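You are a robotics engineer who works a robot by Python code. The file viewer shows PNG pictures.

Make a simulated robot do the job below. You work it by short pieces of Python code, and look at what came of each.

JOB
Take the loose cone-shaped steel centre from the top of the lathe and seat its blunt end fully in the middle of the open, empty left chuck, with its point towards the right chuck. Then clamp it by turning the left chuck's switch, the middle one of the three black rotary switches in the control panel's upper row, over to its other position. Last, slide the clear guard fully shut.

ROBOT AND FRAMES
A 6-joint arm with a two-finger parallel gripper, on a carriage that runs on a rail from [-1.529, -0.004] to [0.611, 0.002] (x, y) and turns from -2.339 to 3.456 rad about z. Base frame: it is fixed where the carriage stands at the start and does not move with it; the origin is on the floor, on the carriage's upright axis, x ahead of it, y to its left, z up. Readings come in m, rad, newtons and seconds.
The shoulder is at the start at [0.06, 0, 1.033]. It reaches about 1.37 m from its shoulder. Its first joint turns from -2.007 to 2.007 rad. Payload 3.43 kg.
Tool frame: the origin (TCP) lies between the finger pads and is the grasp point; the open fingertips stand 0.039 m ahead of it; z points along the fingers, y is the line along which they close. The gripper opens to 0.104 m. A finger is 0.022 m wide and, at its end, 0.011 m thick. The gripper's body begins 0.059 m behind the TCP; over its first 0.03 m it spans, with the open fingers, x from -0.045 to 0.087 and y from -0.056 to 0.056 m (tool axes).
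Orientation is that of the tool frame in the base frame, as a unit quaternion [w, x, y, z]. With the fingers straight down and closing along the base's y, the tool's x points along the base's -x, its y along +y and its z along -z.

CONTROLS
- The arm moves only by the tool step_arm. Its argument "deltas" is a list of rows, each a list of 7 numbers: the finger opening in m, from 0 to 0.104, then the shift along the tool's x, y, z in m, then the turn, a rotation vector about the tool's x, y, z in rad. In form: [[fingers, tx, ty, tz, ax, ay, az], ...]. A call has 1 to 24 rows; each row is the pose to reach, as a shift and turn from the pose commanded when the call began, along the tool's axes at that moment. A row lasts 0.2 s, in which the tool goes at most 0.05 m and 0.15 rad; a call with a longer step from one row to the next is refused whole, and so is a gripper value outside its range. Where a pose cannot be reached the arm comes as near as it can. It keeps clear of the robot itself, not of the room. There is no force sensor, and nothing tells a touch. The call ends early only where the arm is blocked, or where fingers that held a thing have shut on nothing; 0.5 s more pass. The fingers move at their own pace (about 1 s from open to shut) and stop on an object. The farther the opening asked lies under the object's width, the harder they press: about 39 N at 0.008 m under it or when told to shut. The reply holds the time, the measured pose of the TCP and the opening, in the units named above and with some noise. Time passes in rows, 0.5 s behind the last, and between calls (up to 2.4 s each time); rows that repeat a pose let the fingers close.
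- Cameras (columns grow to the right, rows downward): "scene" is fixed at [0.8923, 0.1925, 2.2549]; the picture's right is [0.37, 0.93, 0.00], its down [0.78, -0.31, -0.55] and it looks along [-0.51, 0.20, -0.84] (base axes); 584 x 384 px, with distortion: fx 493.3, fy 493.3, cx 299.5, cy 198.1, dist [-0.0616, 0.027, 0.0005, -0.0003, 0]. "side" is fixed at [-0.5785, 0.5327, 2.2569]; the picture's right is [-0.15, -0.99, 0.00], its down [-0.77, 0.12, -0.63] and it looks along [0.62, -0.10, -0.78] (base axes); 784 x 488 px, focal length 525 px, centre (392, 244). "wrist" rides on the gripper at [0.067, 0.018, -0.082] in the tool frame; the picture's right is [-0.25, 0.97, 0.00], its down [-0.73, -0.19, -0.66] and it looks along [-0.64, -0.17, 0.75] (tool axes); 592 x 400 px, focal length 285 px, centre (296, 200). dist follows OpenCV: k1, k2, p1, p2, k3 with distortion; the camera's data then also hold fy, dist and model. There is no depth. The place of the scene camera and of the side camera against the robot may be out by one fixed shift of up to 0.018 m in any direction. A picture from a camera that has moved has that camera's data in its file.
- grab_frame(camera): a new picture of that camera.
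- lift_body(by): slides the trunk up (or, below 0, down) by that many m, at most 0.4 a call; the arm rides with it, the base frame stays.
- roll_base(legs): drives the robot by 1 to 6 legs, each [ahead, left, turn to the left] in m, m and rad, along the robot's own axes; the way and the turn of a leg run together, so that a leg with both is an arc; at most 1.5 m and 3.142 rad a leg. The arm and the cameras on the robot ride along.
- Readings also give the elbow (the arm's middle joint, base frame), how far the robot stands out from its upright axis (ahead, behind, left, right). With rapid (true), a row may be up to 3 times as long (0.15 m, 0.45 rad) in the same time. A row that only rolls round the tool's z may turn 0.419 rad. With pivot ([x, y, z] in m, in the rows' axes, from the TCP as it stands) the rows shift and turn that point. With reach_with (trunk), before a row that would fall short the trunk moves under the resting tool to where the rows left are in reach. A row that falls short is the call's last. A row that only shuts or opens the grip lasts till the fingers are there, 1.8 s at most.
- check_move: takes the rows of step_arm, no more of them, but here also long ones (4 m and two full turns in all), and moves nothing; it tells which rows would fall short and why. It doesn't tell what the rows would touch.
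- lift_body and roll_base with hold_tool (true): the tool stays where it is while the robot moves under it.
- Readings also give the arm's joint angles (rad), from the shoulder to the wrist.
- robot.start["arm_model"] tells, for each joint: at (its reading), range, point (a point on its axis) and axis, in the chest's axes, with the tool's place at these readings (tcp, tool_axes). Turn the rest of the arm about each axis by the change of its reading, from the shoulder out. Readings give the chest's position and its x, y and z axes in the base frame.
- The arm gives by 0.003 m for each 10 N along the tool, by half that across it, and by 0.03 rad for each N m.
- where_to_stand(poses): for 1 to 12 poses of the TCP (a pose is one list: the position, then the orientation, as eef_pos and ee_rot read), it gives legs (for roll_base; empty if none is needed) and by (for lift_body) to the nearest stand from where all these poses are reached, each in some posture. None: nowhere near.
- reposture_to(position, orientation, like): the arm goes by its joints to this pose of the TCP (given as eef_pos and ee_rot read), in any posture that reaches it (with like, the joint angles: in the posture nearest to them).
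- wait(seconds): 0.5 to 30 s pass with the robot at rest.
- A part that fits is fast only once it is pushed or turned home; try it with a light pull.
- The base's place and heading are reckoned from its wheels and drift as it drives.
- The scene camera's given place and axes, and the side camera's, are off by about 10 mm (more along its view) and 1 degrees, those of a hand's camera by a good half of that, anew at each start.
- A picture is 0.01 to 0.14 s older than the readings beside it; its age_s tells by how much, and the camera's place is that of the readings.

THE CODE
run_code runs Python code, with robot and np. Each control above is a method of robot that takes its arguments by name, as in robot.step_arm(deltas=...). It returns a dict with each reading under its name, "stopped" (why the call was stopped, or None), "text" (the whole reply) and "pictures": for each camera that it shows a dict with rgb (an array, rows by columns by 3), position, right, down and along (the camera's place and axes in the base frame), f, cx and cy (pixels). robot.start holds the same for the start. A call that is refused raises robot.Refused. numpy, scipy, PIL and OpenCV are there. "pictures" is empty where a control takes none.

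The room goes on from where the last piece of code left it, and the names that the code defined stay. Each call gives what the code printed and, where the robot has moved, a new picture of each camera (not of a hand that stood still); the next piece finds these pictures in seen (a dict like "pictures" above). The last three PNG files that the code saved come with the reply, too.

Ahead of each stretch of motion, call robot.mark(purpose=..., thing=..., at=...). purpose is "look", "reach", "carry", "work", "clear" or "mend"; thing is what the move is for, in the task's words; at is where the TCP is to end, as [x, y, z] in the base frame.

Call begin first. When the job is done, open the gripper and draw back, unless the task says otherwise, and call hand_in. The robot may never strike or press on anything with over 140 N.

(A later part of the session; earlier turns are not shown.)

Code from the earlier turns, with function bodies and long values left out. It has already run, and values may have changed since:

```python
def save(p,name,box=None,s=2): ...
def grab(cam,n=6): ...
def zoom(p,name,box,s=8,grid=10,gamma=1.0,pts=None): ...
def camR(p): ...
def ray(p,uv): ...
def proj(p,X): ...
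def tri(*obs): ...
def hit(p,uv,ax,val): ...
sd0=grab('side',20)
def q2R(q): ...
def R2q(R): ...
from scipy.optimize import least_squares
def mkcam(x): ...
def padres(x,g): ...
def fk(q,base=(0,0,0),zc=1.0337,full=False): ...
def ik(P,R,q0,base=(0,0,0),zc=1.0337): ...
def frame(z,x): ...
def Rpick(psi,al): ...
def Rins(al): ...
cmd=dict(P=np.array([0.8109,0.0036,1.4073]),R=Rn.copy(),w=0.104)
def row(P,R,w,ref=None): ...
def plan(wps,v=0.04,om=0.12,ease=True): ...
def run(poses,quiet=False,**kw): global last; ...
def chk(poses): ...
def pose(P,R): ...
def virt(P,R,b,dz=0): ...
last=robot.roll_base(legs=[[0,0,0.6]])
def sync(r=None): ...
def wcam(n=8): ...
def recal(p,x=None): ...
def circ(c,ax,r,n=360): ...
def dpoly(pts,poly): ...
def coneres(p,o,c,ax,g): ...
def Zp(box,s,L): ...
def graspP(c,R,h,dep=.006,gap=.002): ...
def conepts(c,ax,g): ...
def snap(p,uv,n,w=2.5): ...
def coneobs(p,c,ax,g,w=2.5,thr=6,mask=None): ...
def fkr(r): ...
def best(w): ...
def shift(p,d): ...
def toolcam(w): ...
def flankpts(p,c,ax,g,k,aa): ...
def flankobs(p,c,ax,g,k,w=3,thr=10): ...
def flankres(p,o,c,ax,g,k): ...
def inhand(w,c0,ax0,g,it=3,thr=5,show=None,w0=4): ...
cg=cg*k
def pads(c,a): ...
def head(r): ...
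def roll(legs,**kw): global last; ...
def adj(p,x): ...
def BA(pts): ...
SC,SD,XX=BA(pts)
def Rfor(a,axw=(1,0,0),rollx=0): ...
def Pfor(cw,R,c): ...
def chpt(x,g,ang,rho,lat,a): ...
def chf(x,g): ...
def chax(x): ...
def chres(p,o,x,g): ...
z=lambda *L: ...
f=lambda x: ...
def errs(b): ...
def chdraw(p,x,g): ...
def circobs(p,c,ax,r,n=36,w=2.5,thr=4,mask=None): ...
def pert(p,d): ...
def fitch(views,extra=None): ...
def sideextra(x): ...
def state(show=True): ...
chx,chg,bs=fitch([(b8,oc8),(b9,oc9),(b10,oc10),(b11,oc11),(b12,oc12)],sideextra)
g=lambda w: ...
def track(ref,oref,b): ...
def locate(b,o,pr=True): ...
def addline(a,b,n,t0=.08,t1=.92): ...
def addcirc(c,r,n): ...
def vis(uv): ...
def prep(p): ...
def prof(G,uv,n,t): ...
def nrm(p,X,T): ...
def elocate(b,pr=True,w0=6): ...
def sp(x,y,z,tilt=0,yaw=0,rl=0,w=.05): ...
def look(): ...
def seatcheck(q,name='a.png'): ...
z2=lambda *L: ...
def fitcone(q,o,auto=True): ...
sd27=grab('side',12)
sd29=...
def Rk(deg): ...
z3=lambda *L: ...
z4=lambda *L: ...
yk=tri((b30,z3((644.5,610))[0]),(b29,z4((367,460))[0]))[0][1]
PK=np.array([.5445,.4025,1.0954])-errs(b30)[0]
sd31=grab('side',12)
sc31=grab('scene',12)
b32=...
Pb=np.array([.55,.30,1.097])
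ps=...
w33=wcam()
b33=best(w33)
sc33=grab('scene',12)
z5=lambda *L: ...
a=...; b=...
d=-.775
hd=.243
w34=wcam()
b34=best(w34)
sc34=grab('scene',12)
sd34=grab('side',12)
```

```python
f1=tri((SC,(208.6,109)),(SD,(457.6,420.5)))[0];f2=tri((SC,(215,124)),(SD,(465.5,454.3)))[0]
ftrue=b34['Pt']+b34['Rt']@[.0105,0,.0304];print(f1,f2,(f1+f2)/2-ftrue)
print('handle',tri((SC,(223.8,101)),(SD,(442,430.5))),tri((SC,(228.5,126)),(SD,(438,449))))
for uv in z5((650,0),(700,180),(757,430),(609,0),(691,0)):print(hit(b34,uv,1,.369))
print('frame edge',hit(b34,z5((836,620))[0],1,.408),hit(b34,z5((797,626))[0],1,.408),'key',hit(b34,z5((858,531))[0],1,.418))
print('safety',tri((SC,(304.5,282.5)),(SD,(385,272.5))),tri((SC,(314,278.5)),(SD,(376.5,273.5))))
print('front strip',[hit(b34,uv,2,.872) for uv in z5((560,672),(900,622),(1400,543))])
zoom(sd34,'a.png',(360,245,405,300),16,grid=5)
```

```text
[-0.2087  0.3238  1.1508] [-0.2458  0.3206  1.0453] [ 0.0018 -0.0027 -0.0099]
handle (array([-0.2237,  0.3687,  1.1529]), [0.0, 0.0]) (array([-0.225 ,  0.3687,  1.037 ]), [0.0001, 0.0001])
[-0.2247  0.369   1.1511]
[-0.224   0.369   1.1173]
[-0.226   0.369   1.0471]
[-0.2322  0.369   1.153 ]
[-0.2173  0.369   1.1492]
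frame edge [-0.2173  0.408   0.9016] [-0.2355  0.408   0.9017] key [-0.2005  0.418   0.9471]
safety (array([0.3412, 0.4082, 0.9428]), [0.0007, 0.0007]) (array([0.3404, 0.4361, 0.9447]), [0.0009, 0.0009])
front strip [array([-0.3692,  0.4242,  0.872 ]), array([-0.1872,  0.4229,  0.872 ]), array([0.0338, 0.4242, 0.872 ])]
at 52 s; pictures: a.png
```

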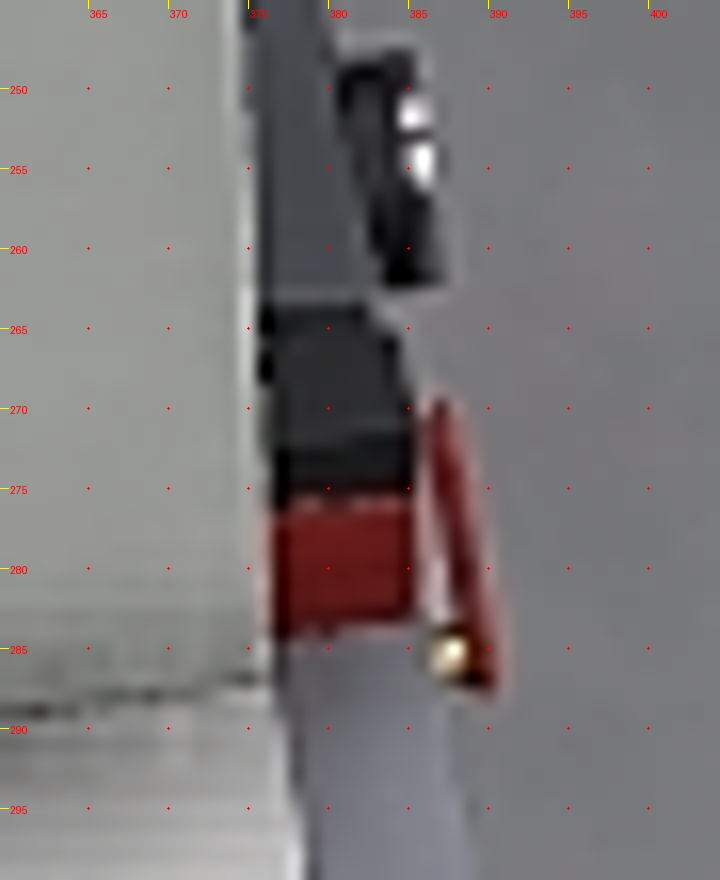

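```python
PH=np.array([-.2245,.3665,1.096]);RH=Rk(0)
ps=plan([(PH-[0,.03,0],RH,.046),(PH,RH,.036)],v=.03)+[(PH,RH,0.0)]
chk(ps+[(PH+[.57,.002,0],RH,0.0)])
run(ps)
w35=wcam();b35=best(w35);print(errs(b35))
if .009<last['width']<.018:
    robot.mark(purpose='work',thing='clear guard',at=[.33,.368,1.096])
    run(plan([(PH+[.52,.0015,0],RH,0.0)],v=.032))
    w36=wcam();b36=best(w36);print(errs(b36));sc36=grab('scene',12);sd36=grab('side',12)
    zoom(w36,'a.png',(200,100,500,330),4.5,grid=20,gamma=.7)
    zoom(sc36,'b.png',(260,180,370,320),7,gamma=.7)
```

```text
every row is in reach
t: 53.9
eef_pos: [-0.2256, 0.3671, 1.095]
ee_rot: [-0.5, 0.499, 0.5, 0.501]
width: 0.0141
joint angles: [-0.035, 0.653, 0.0, 2.459, 1.845, 1.566, 0.026]
elbow: [-0.2825, 0.1346, 1.554]
joints allow a turn about the tool's z of: [2.967, -2.967]
trunk travel left (down, up): [-0.648, 0.342]
robot x, y, heading: [-0.7813, -0.0008, 0.249]
stands out: [1.607, 0.984, 0.362, 0.513]
chest position: [-0.7792, -0.0026, 1.0344]
chest axes: [[0.9712, 0.2383, 0.0], [-0.2383, 0.9712, 0.0], [0.0, 0.0, 1.0]]
err [-0.0011  0.0006 -0.001 ] [ 0.002 -0.002 -0.003]
(array([-0.0006,  0.0001,  0.    ]), array([ 0.0029, -0.0011, -0.0024]))
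t: 57.9
eef_pos: [0.2934, 0.368, 1.0948]
ee_rot: [-0.5, 0.502, 0.503, 0.496]
width: 0.0141
joint angles: [0.103, 1.063, 0.0, 1.131, 1.642, 1.457, 0.946]
elbow: [-0.1028, 0.0981, 1.3262]
joints allow a turn about the tool's z of: [1.92, -3.84]
trunk travel left (down, up): [-0.648, 0.342]
robot x, y, heading: [-0.7813, -0.0008, 0.249]
stands out: [1.606, 0.984, 0.362, 0.513]
chest position: [-0.7793, -0.0024, 1.0345]
chest axes: [[0.9712, 0.2384, 0.0001], [-0.2384, 0.9712, -0.0002], [-0.0002, 0.0002, 1.0]]
err [-0.0021  0.     -0.0012] [-0.009  0.003  0.002]
(array([-0.0012, -0.0001,  0.0001]), array([-0.0088,  0.0025,  0.0013]))
at 58 s; pictures: scene, wrist, side, a.png, b.png
```

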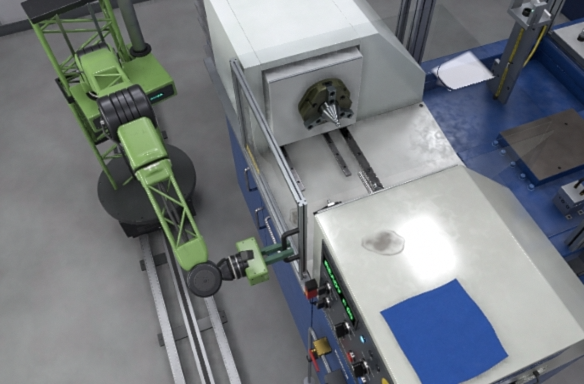

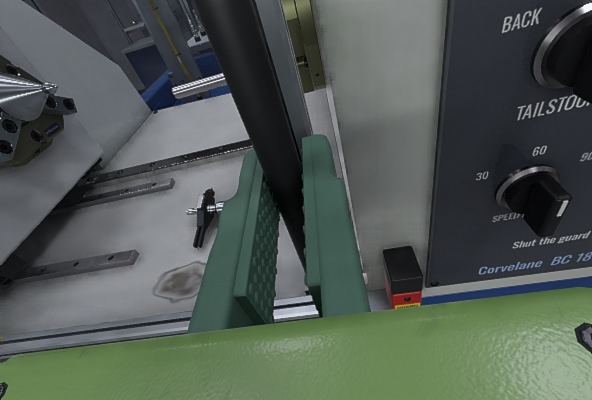

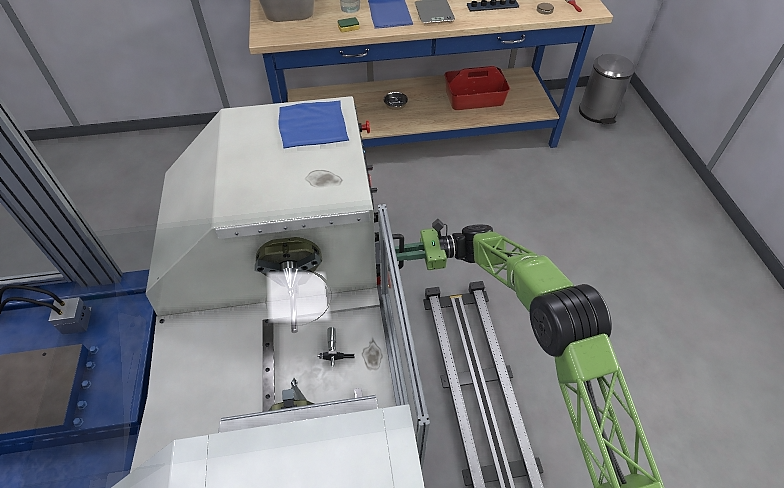

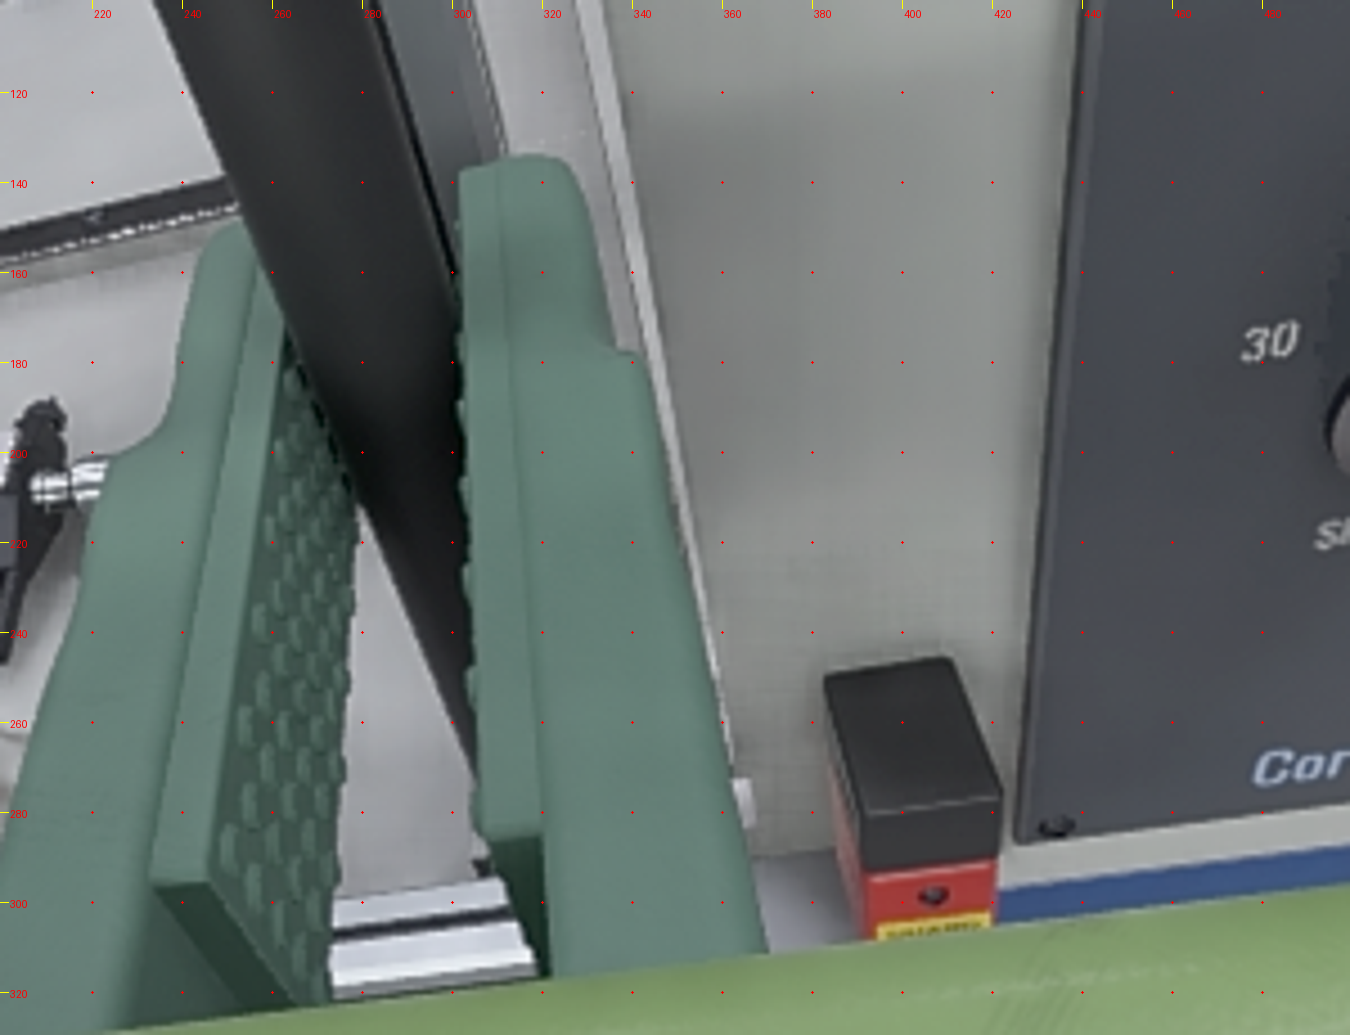

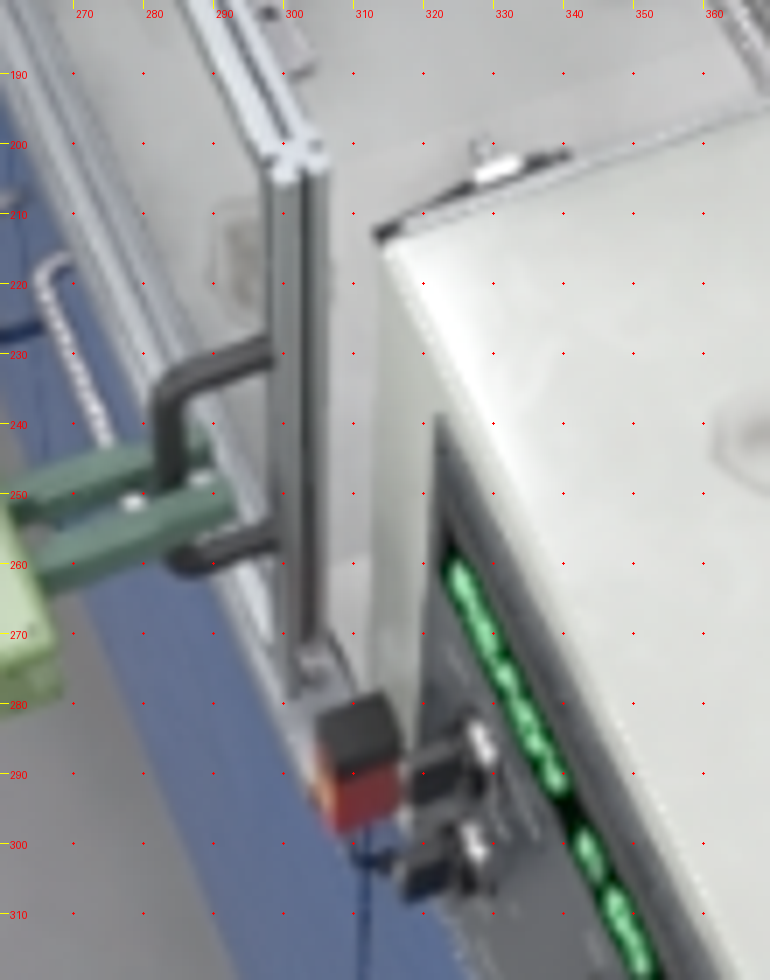

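```python
print(hit(b36,(366.5,277),1,.418),hit(b36,(391,280),1,.408))
run(plan([(PH+[.5445,.0015,0],RH,0.0)],v=.012),quiet=True)
w37=wcam();b37=best(w37);print(b37['Pt'],errs(b37));sc37=grab('scene',12)
zoom(w37,'a.png',(200,100,500,330),4.5,grid=20,gamma=.7)
zoom(sc37,'b.png',(270,190,390,380),5.5,gamma=.7)
```

```text
[0.3193 0.418  0.954 ] [0.3366 0.408  0.9613]
[0.319  0.3682 1.0952] (array([-0.001 ,  0.0002, -0.0008]), array([-0.0036,  0.0021, -0.0001]))
at 59 s; pictures: scene, wrist, side, a.png, b.png
```

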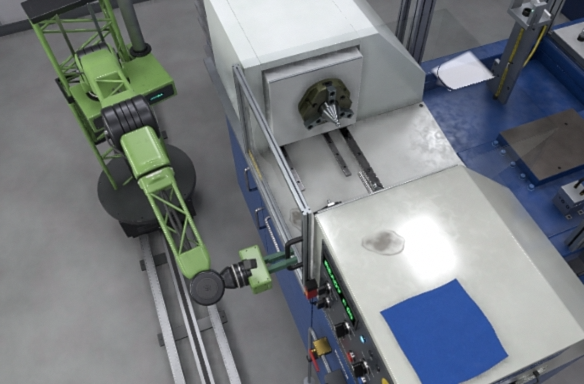

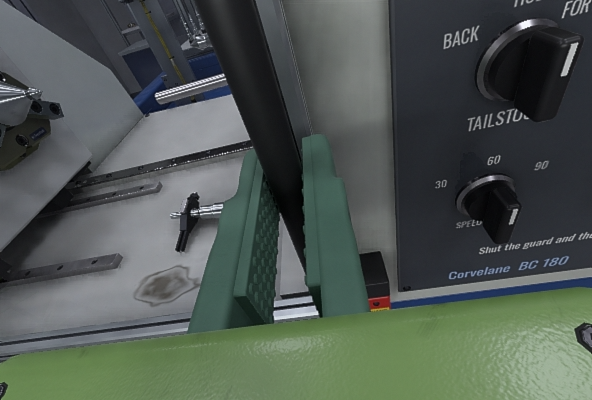

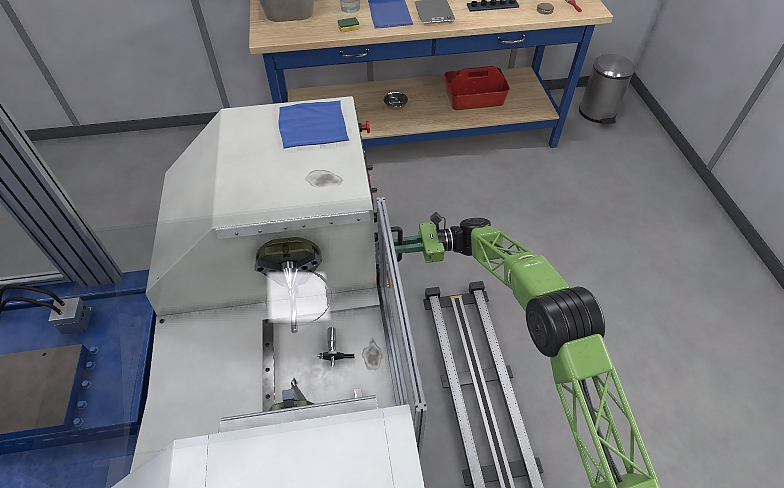

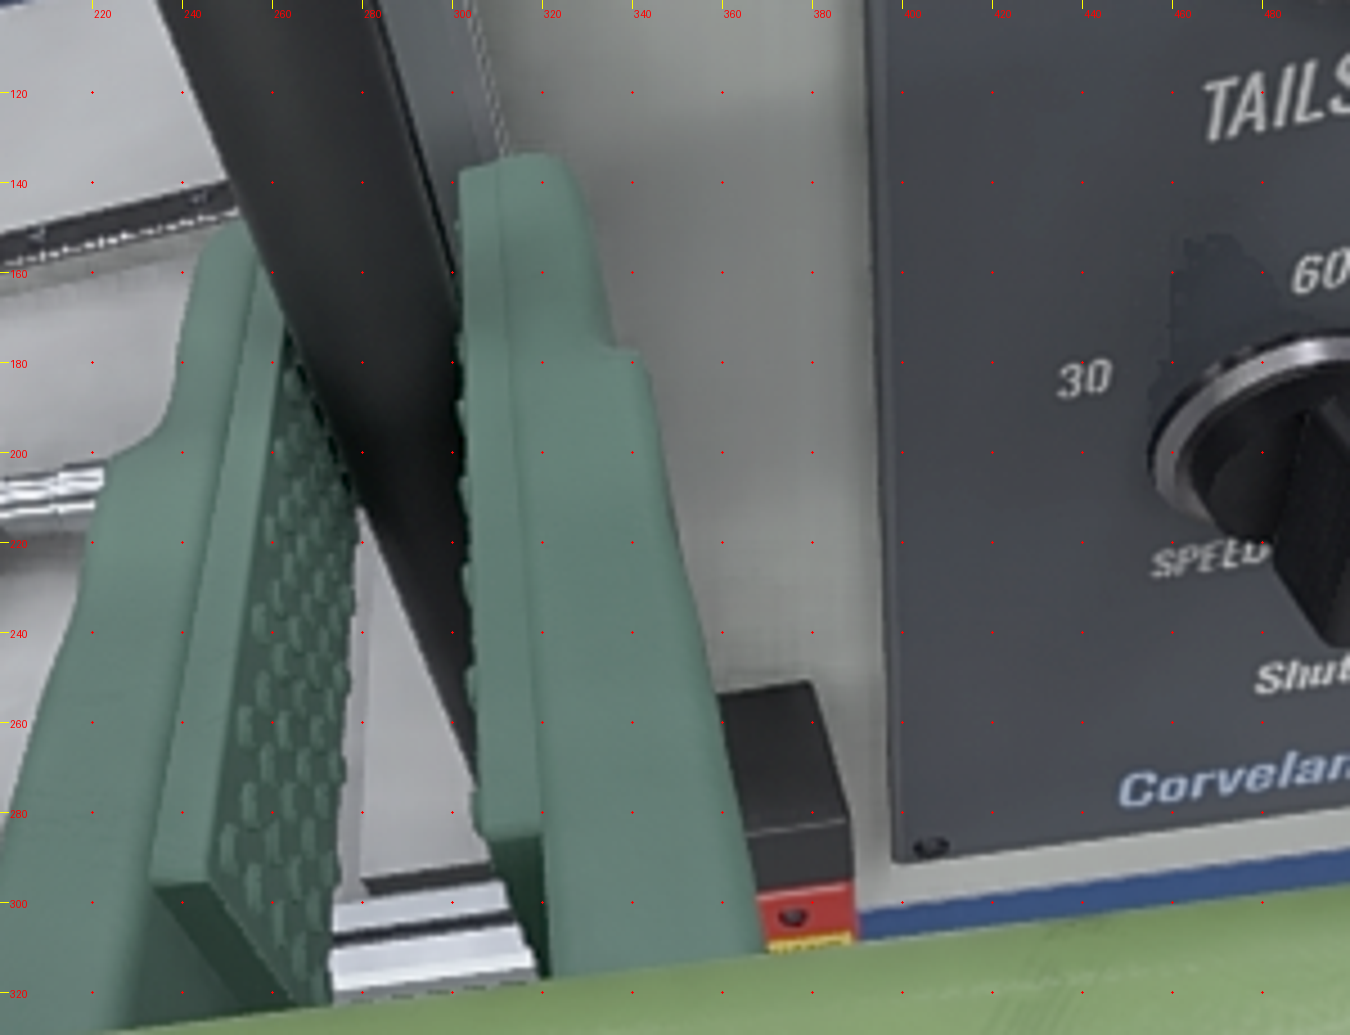

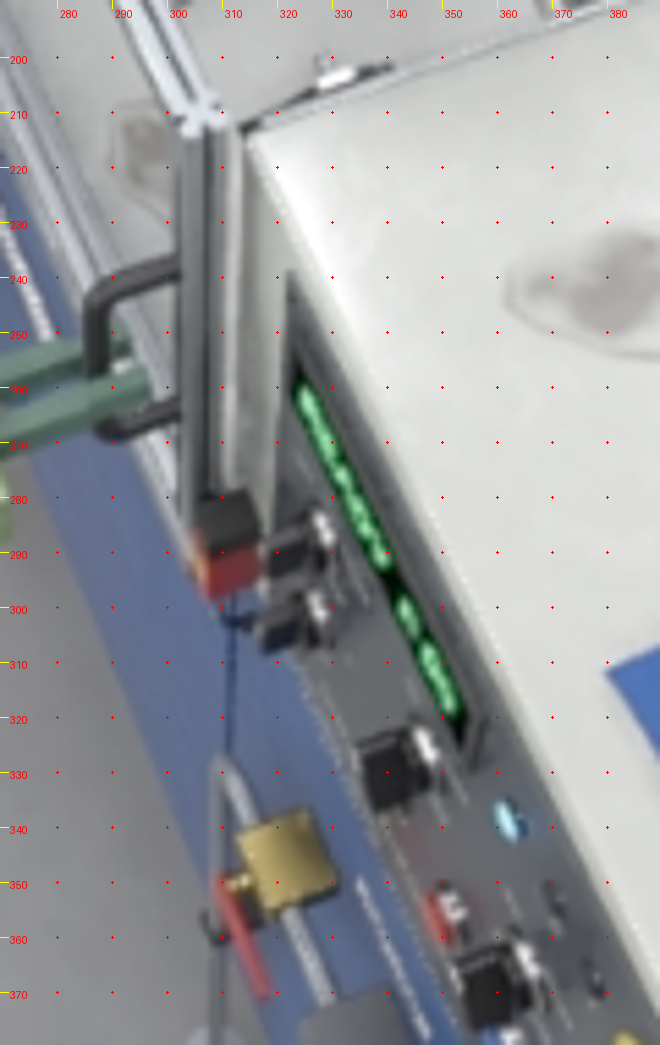

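```python
for dx in (.5505,.5555,.5605):
    run([(PH+[dx,.0015,0],RH,0.0)],quiet=True)
    w38=wcam();b38=best(w38);e=errs(b38);print(dx,b38['Pt'],e,last['chest position'],last['width'])
    if e[0][0]<-.003 or last['stopped']:break
sc38=grab('scene',12)
zoom(w38,'a.png',(200,100,500,330),4.5,grid=20,gamma=.7)
zoom(sc38,'b.png',(270,190,390,380),5.5,gamma=.7)
```

```text
0.5505 [0.3249 0.3679 1.0954] (array([-0.0011, -0.0001, -0.0006]), array([-0.0035,  0.0016, -0.0014])) [-0.7792, -0.0025, 1.0344] 0.0141
0.5555 [0.3245 0.3684 1.0946] (array([-0.0065,  0.0004, -0.0014]), array([-0.0037,  0.001 ,  0.0028])) [-0.7811, -0.0027, 1.0327] 0.0141
at 60 s; pictures: scene, wrist, side, a.png, b.png
```

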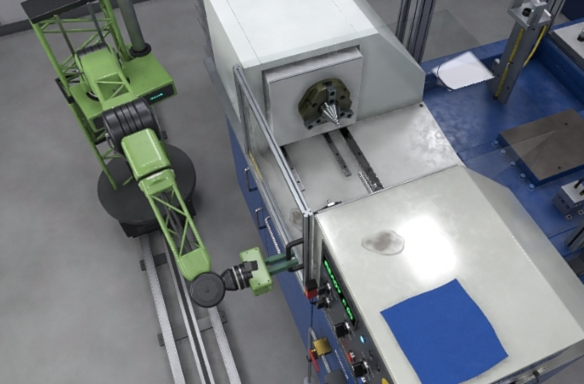

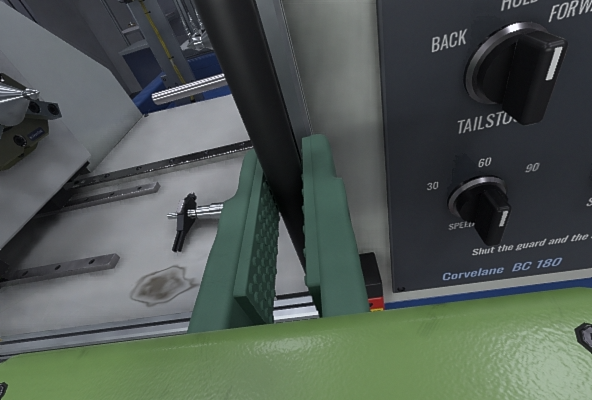

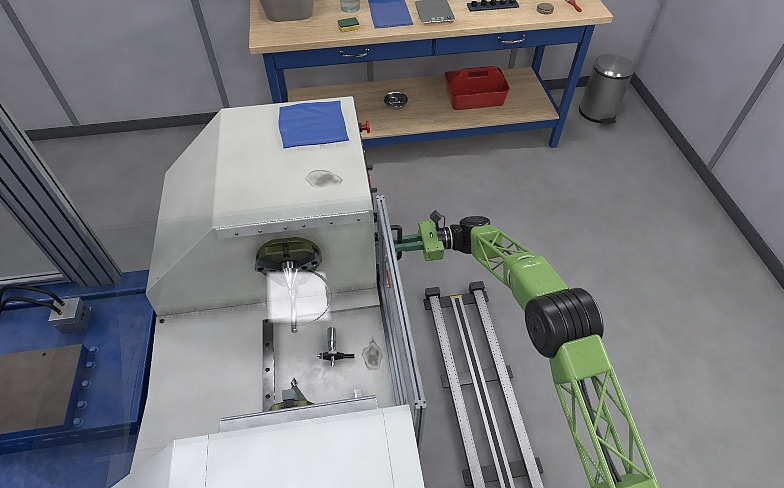

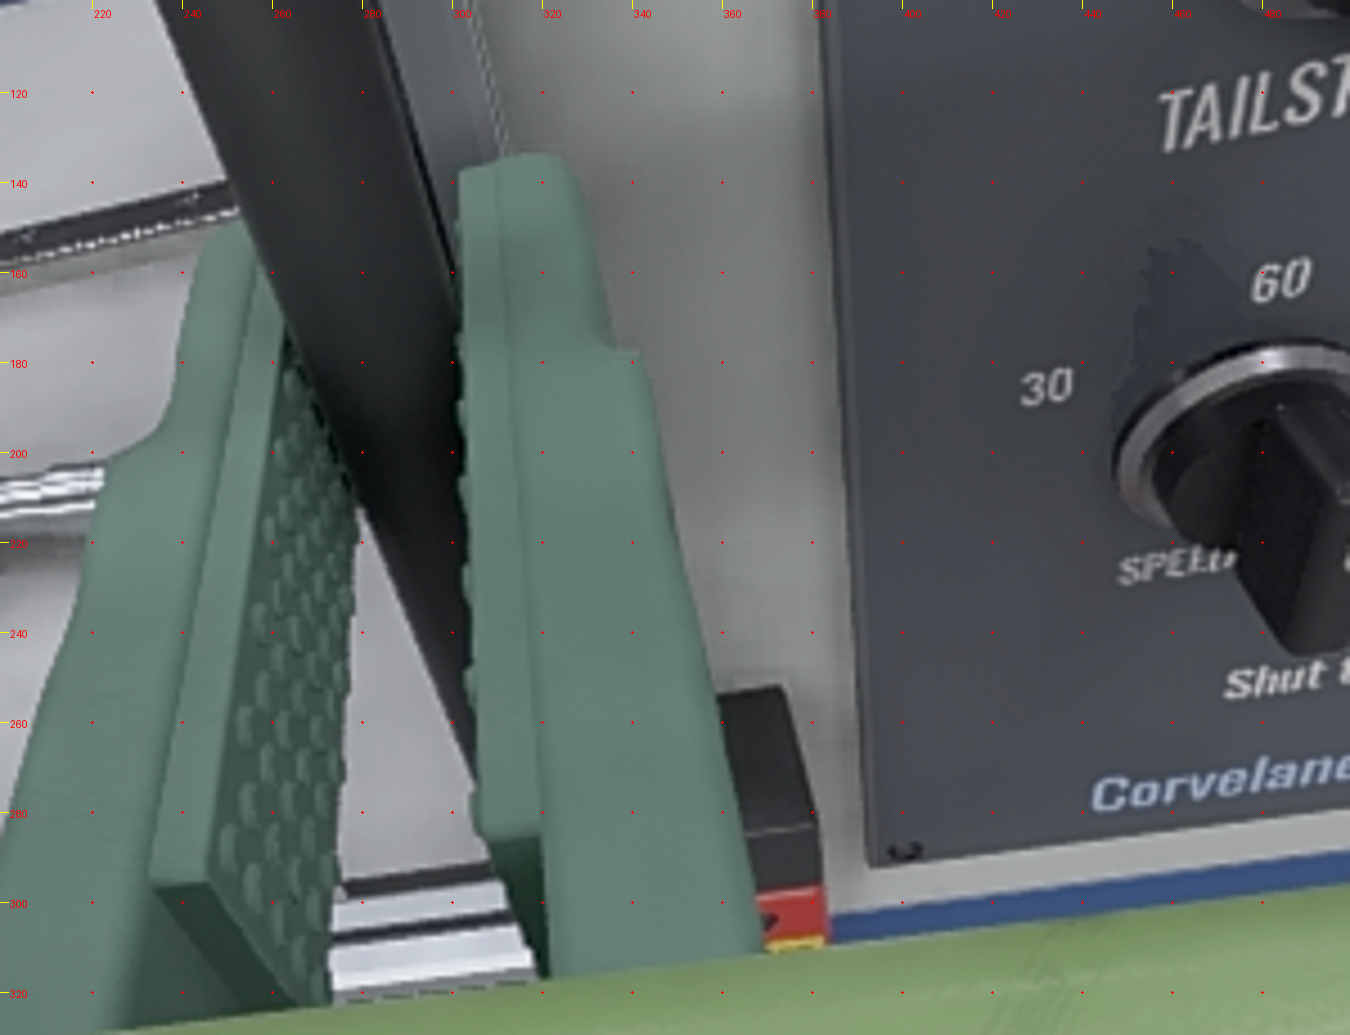

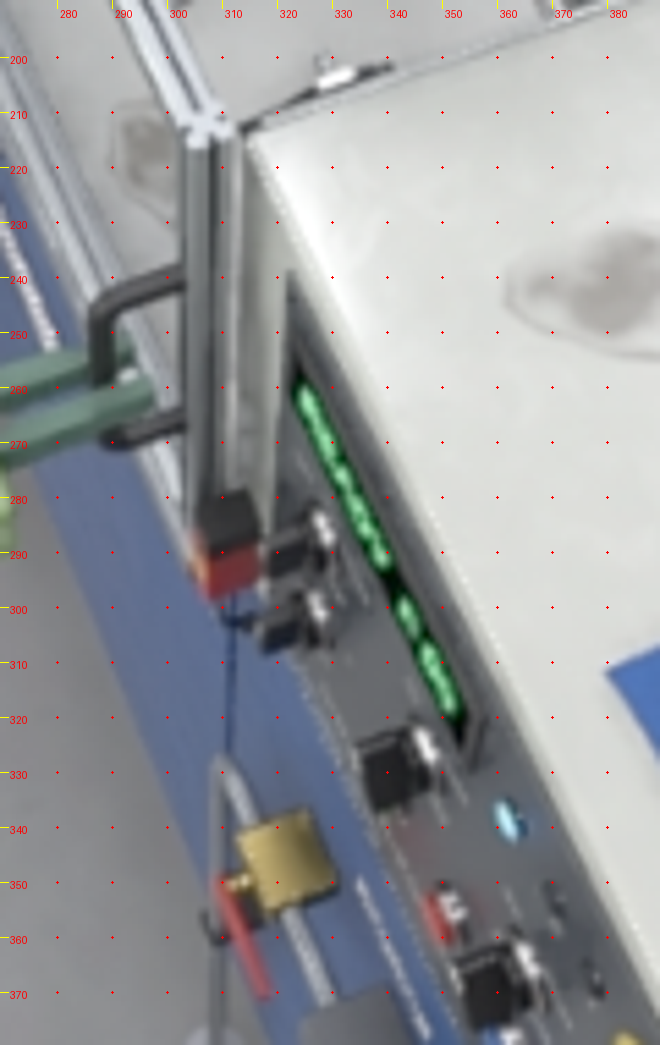

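```python
Pe=PH+[.5505,.0015,0];Pf=np.array([.27,.20,1.17])
robot.mark(purpose='clear',thing='clear guard',at=[float(x) for x in Pf])
sv=dict(cmd);cmd.update(P=Pe,w=.036)
tail=plan([(Pe-[0,.05,0],RH,.06),(Pf,RH,.104)],v=.04);cmd.update(sv)
ps=[(Pe,RH,0.0),(Pe,RH,.036)]+tail;chk(ps)
run(ps)
w39=wcam();b39=best(w39);sc39=grab('scene',12);sd39=grab('side',12)
zoom(w39,'a.png',(0,0,592,330),2.4,grid=0,gamma=.7)
zoom(np.hstack([sc38['rgb'][190:310,275:335],sc39['rgb'][190:310,275:335],sc33['rgb'][50:170,295:360],sc39['rgb'][50:170,295:360]]),'b.png',(0,0,250,120),6,grid=10,gamma=.7)
zoom(np.vstack([np.hstack([sd0['rgb'][80:460,130:450],sd39['rgb'][80:460,130:450]])]),'c.png',(0,0,640,380),2.3,grid=0)
```

```text
every row is in reach
t: 62.6
eef_pos: [0.2683, 0.1985, 1.1694]
ee_rot: [-0.5, 0.501, 0.5, 0.499]
width: 0.1036
joint angles: [0.269, 0.951, 0.0, 1.236, 1.553, 1.593, 0.956]
elbow: [-0.1334, -0.0022, 1.399]
joints allow a turn about the tool's z of: [1.92, -3.84]
trunk travel left (down, up): [-0.648, 0.342]
robot x, y, heading: [-0.7804, -0.0069, 0.243]
stands out: [1.607, 0.984, 0.362, 0.513]
chest position: [-0.779, -0.0028, 1.0334]
chest axes: [[0.9712, 0.2383, -0.0002], [-0.2383, 0.9712, 0.0], [0.0002, 0.0001, 1.0]]
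err [-0.0017 -0.0015 -0.0006] [-0.002  0.002 -0.003]
at 63 s; pictures: scene, wrist, side, a.png, b.png, c.png
```

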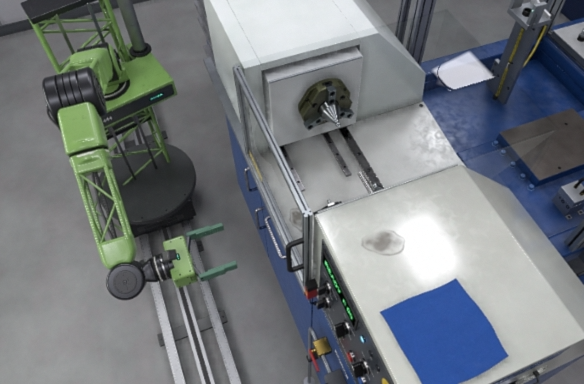

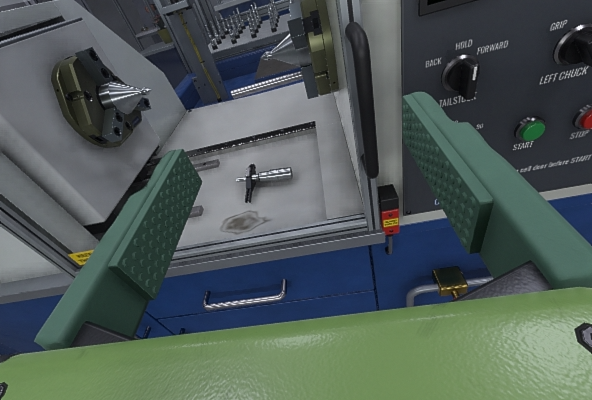

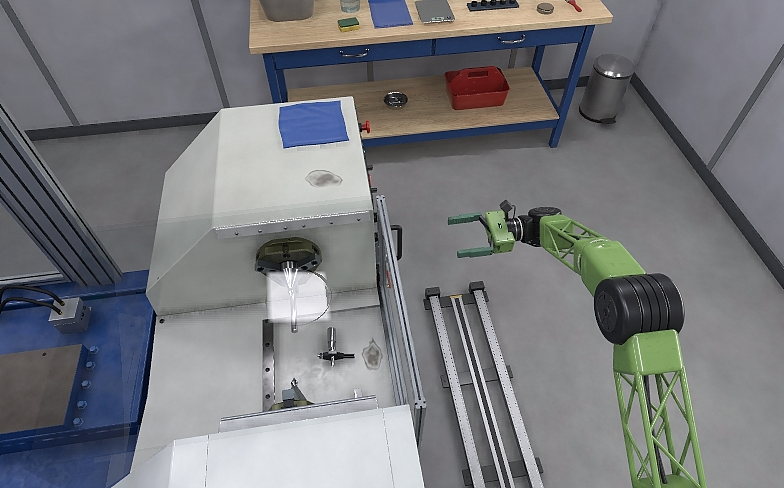

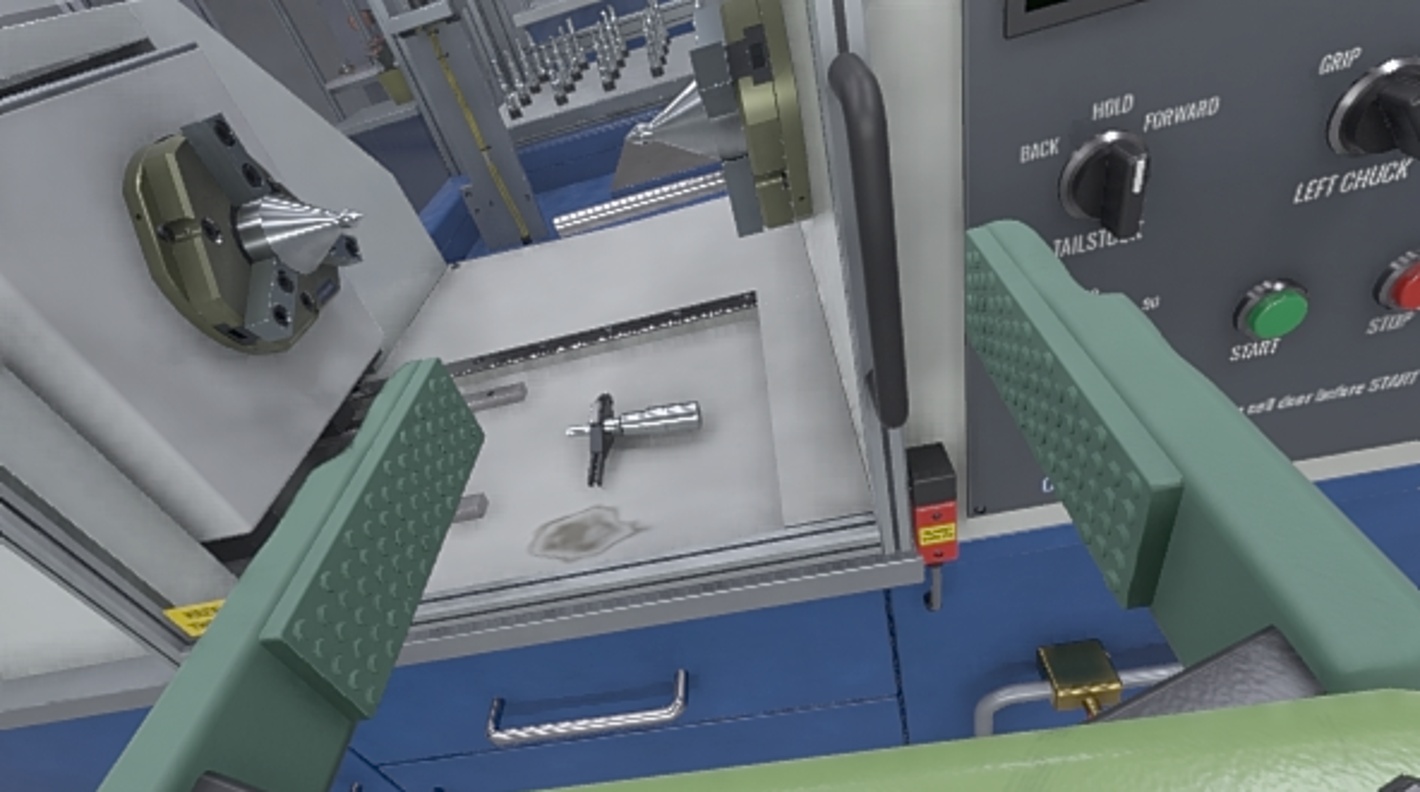

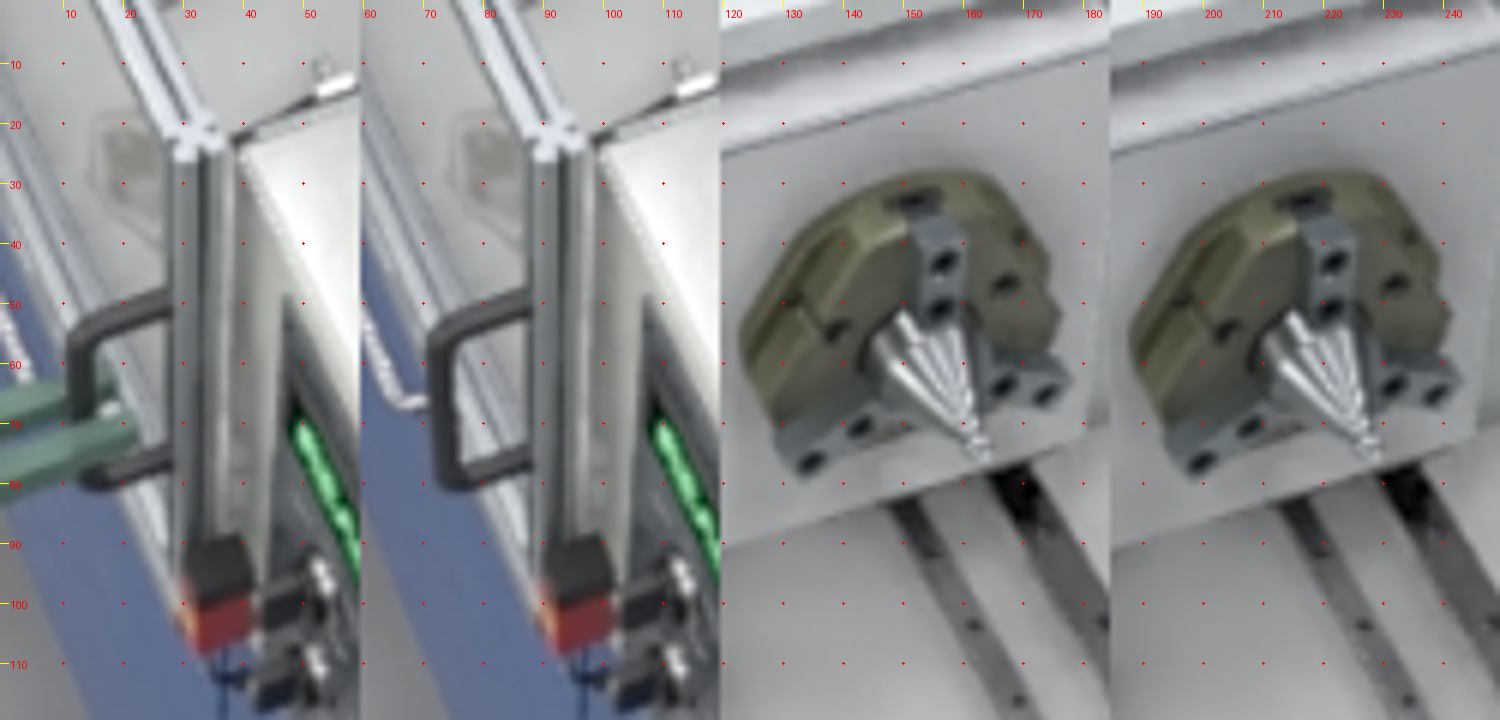

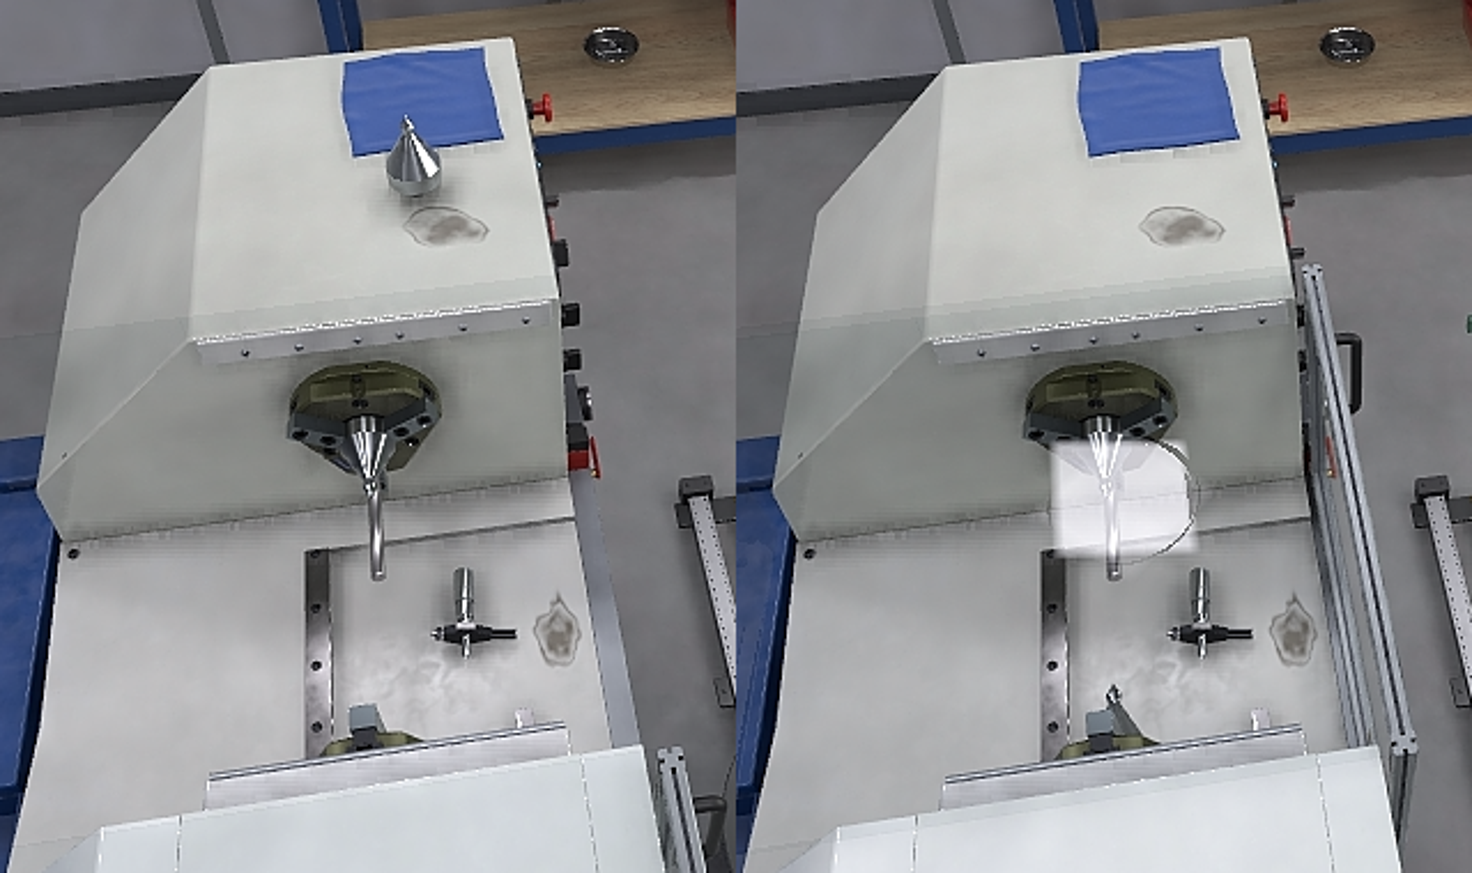

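```python
cx_=chx.copy();cx_[0]-=.003
g2=chg.copy();g2[[2,3,6,7]]-=.0058
F2=chf(cx_,g2)
o={'f150':z5((212,231))[0],'Tb0':z5((252,176))[0],'Tb1':z5((226,136))[0],'Fb0':z5((287,281))[0],'Fb1':z5((281,316))[0],'Bb1':z5((350,246))[0],'f270':z5((307,299))[0]}
s=least_squares(lambda d:np.r_[chres(pert(b39,d),o,cx_,g2)/.5,d[:3]/.005,d[3:]/.005],np.zeros(6),x_scale=.001);q=pert(b39,s.x);print(s.x,s.fun.round(1))
zoom(q,'a.png',(70,45,170,145),11,grid=0,gamma=.7,pts=proj(q,conepts(cx_[:3],chax(cx_),cg)[list(range(0,122,2))+[-1]]))
print('tip',tri((q,z5((363,216))[0]),(SD,(293.6,377.3)))[0]-cx_[:3],cg[4])
zoom(w39,'b.png',(350,160,420,260),10,grid=0,gamma=.7)
```

```text
[ 0.0033 -0.0078  0.0022 -0.0047 -0.001   0.0008] [ 0.9 -0.9  0.1  0.2 -1.1 -1.5 -1.7  1.   0.2 -0.9  0.7  1.6  1.1  1.2  0.7 -1.6  0.4 -0.9 -0.2  0.2]
tip [ 0.0901 -0.0004 -0.0014] 0.0893793204592726
at 63 s; pictures: a.png, b.png
```

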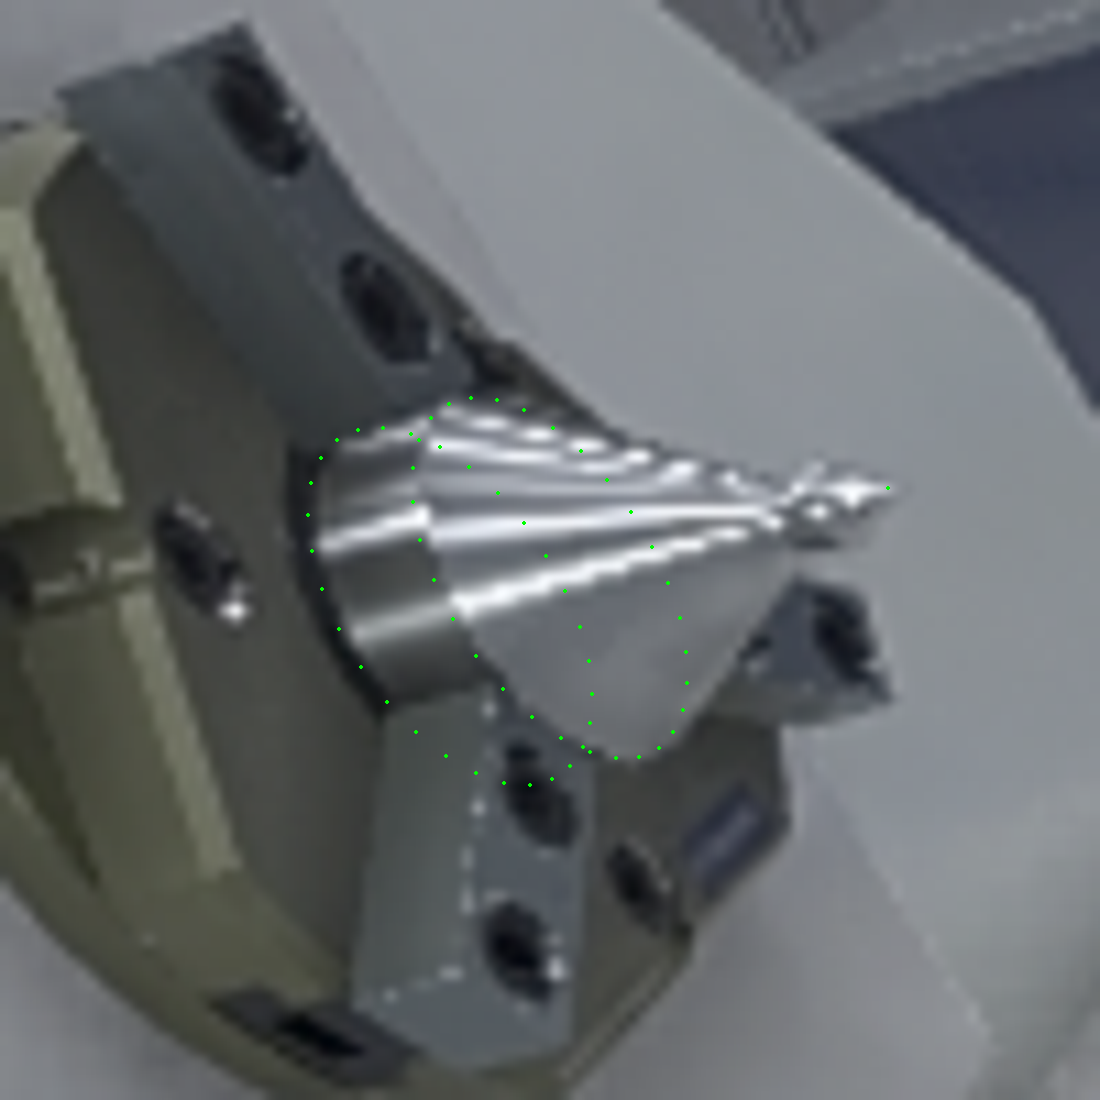

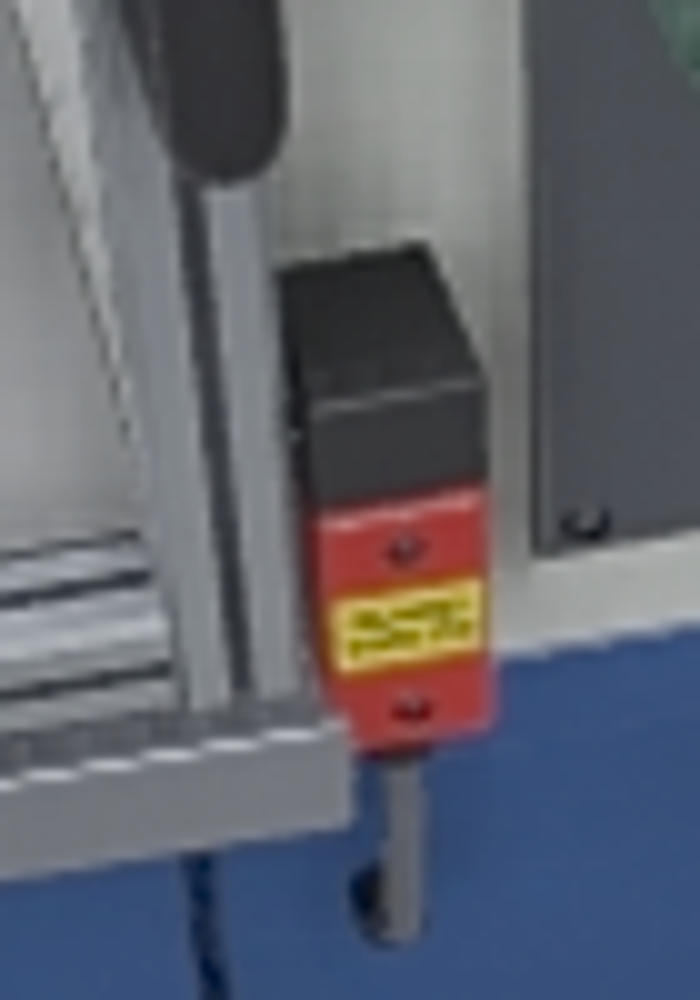

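Request:
hand_in()

```text
Handed in.
```

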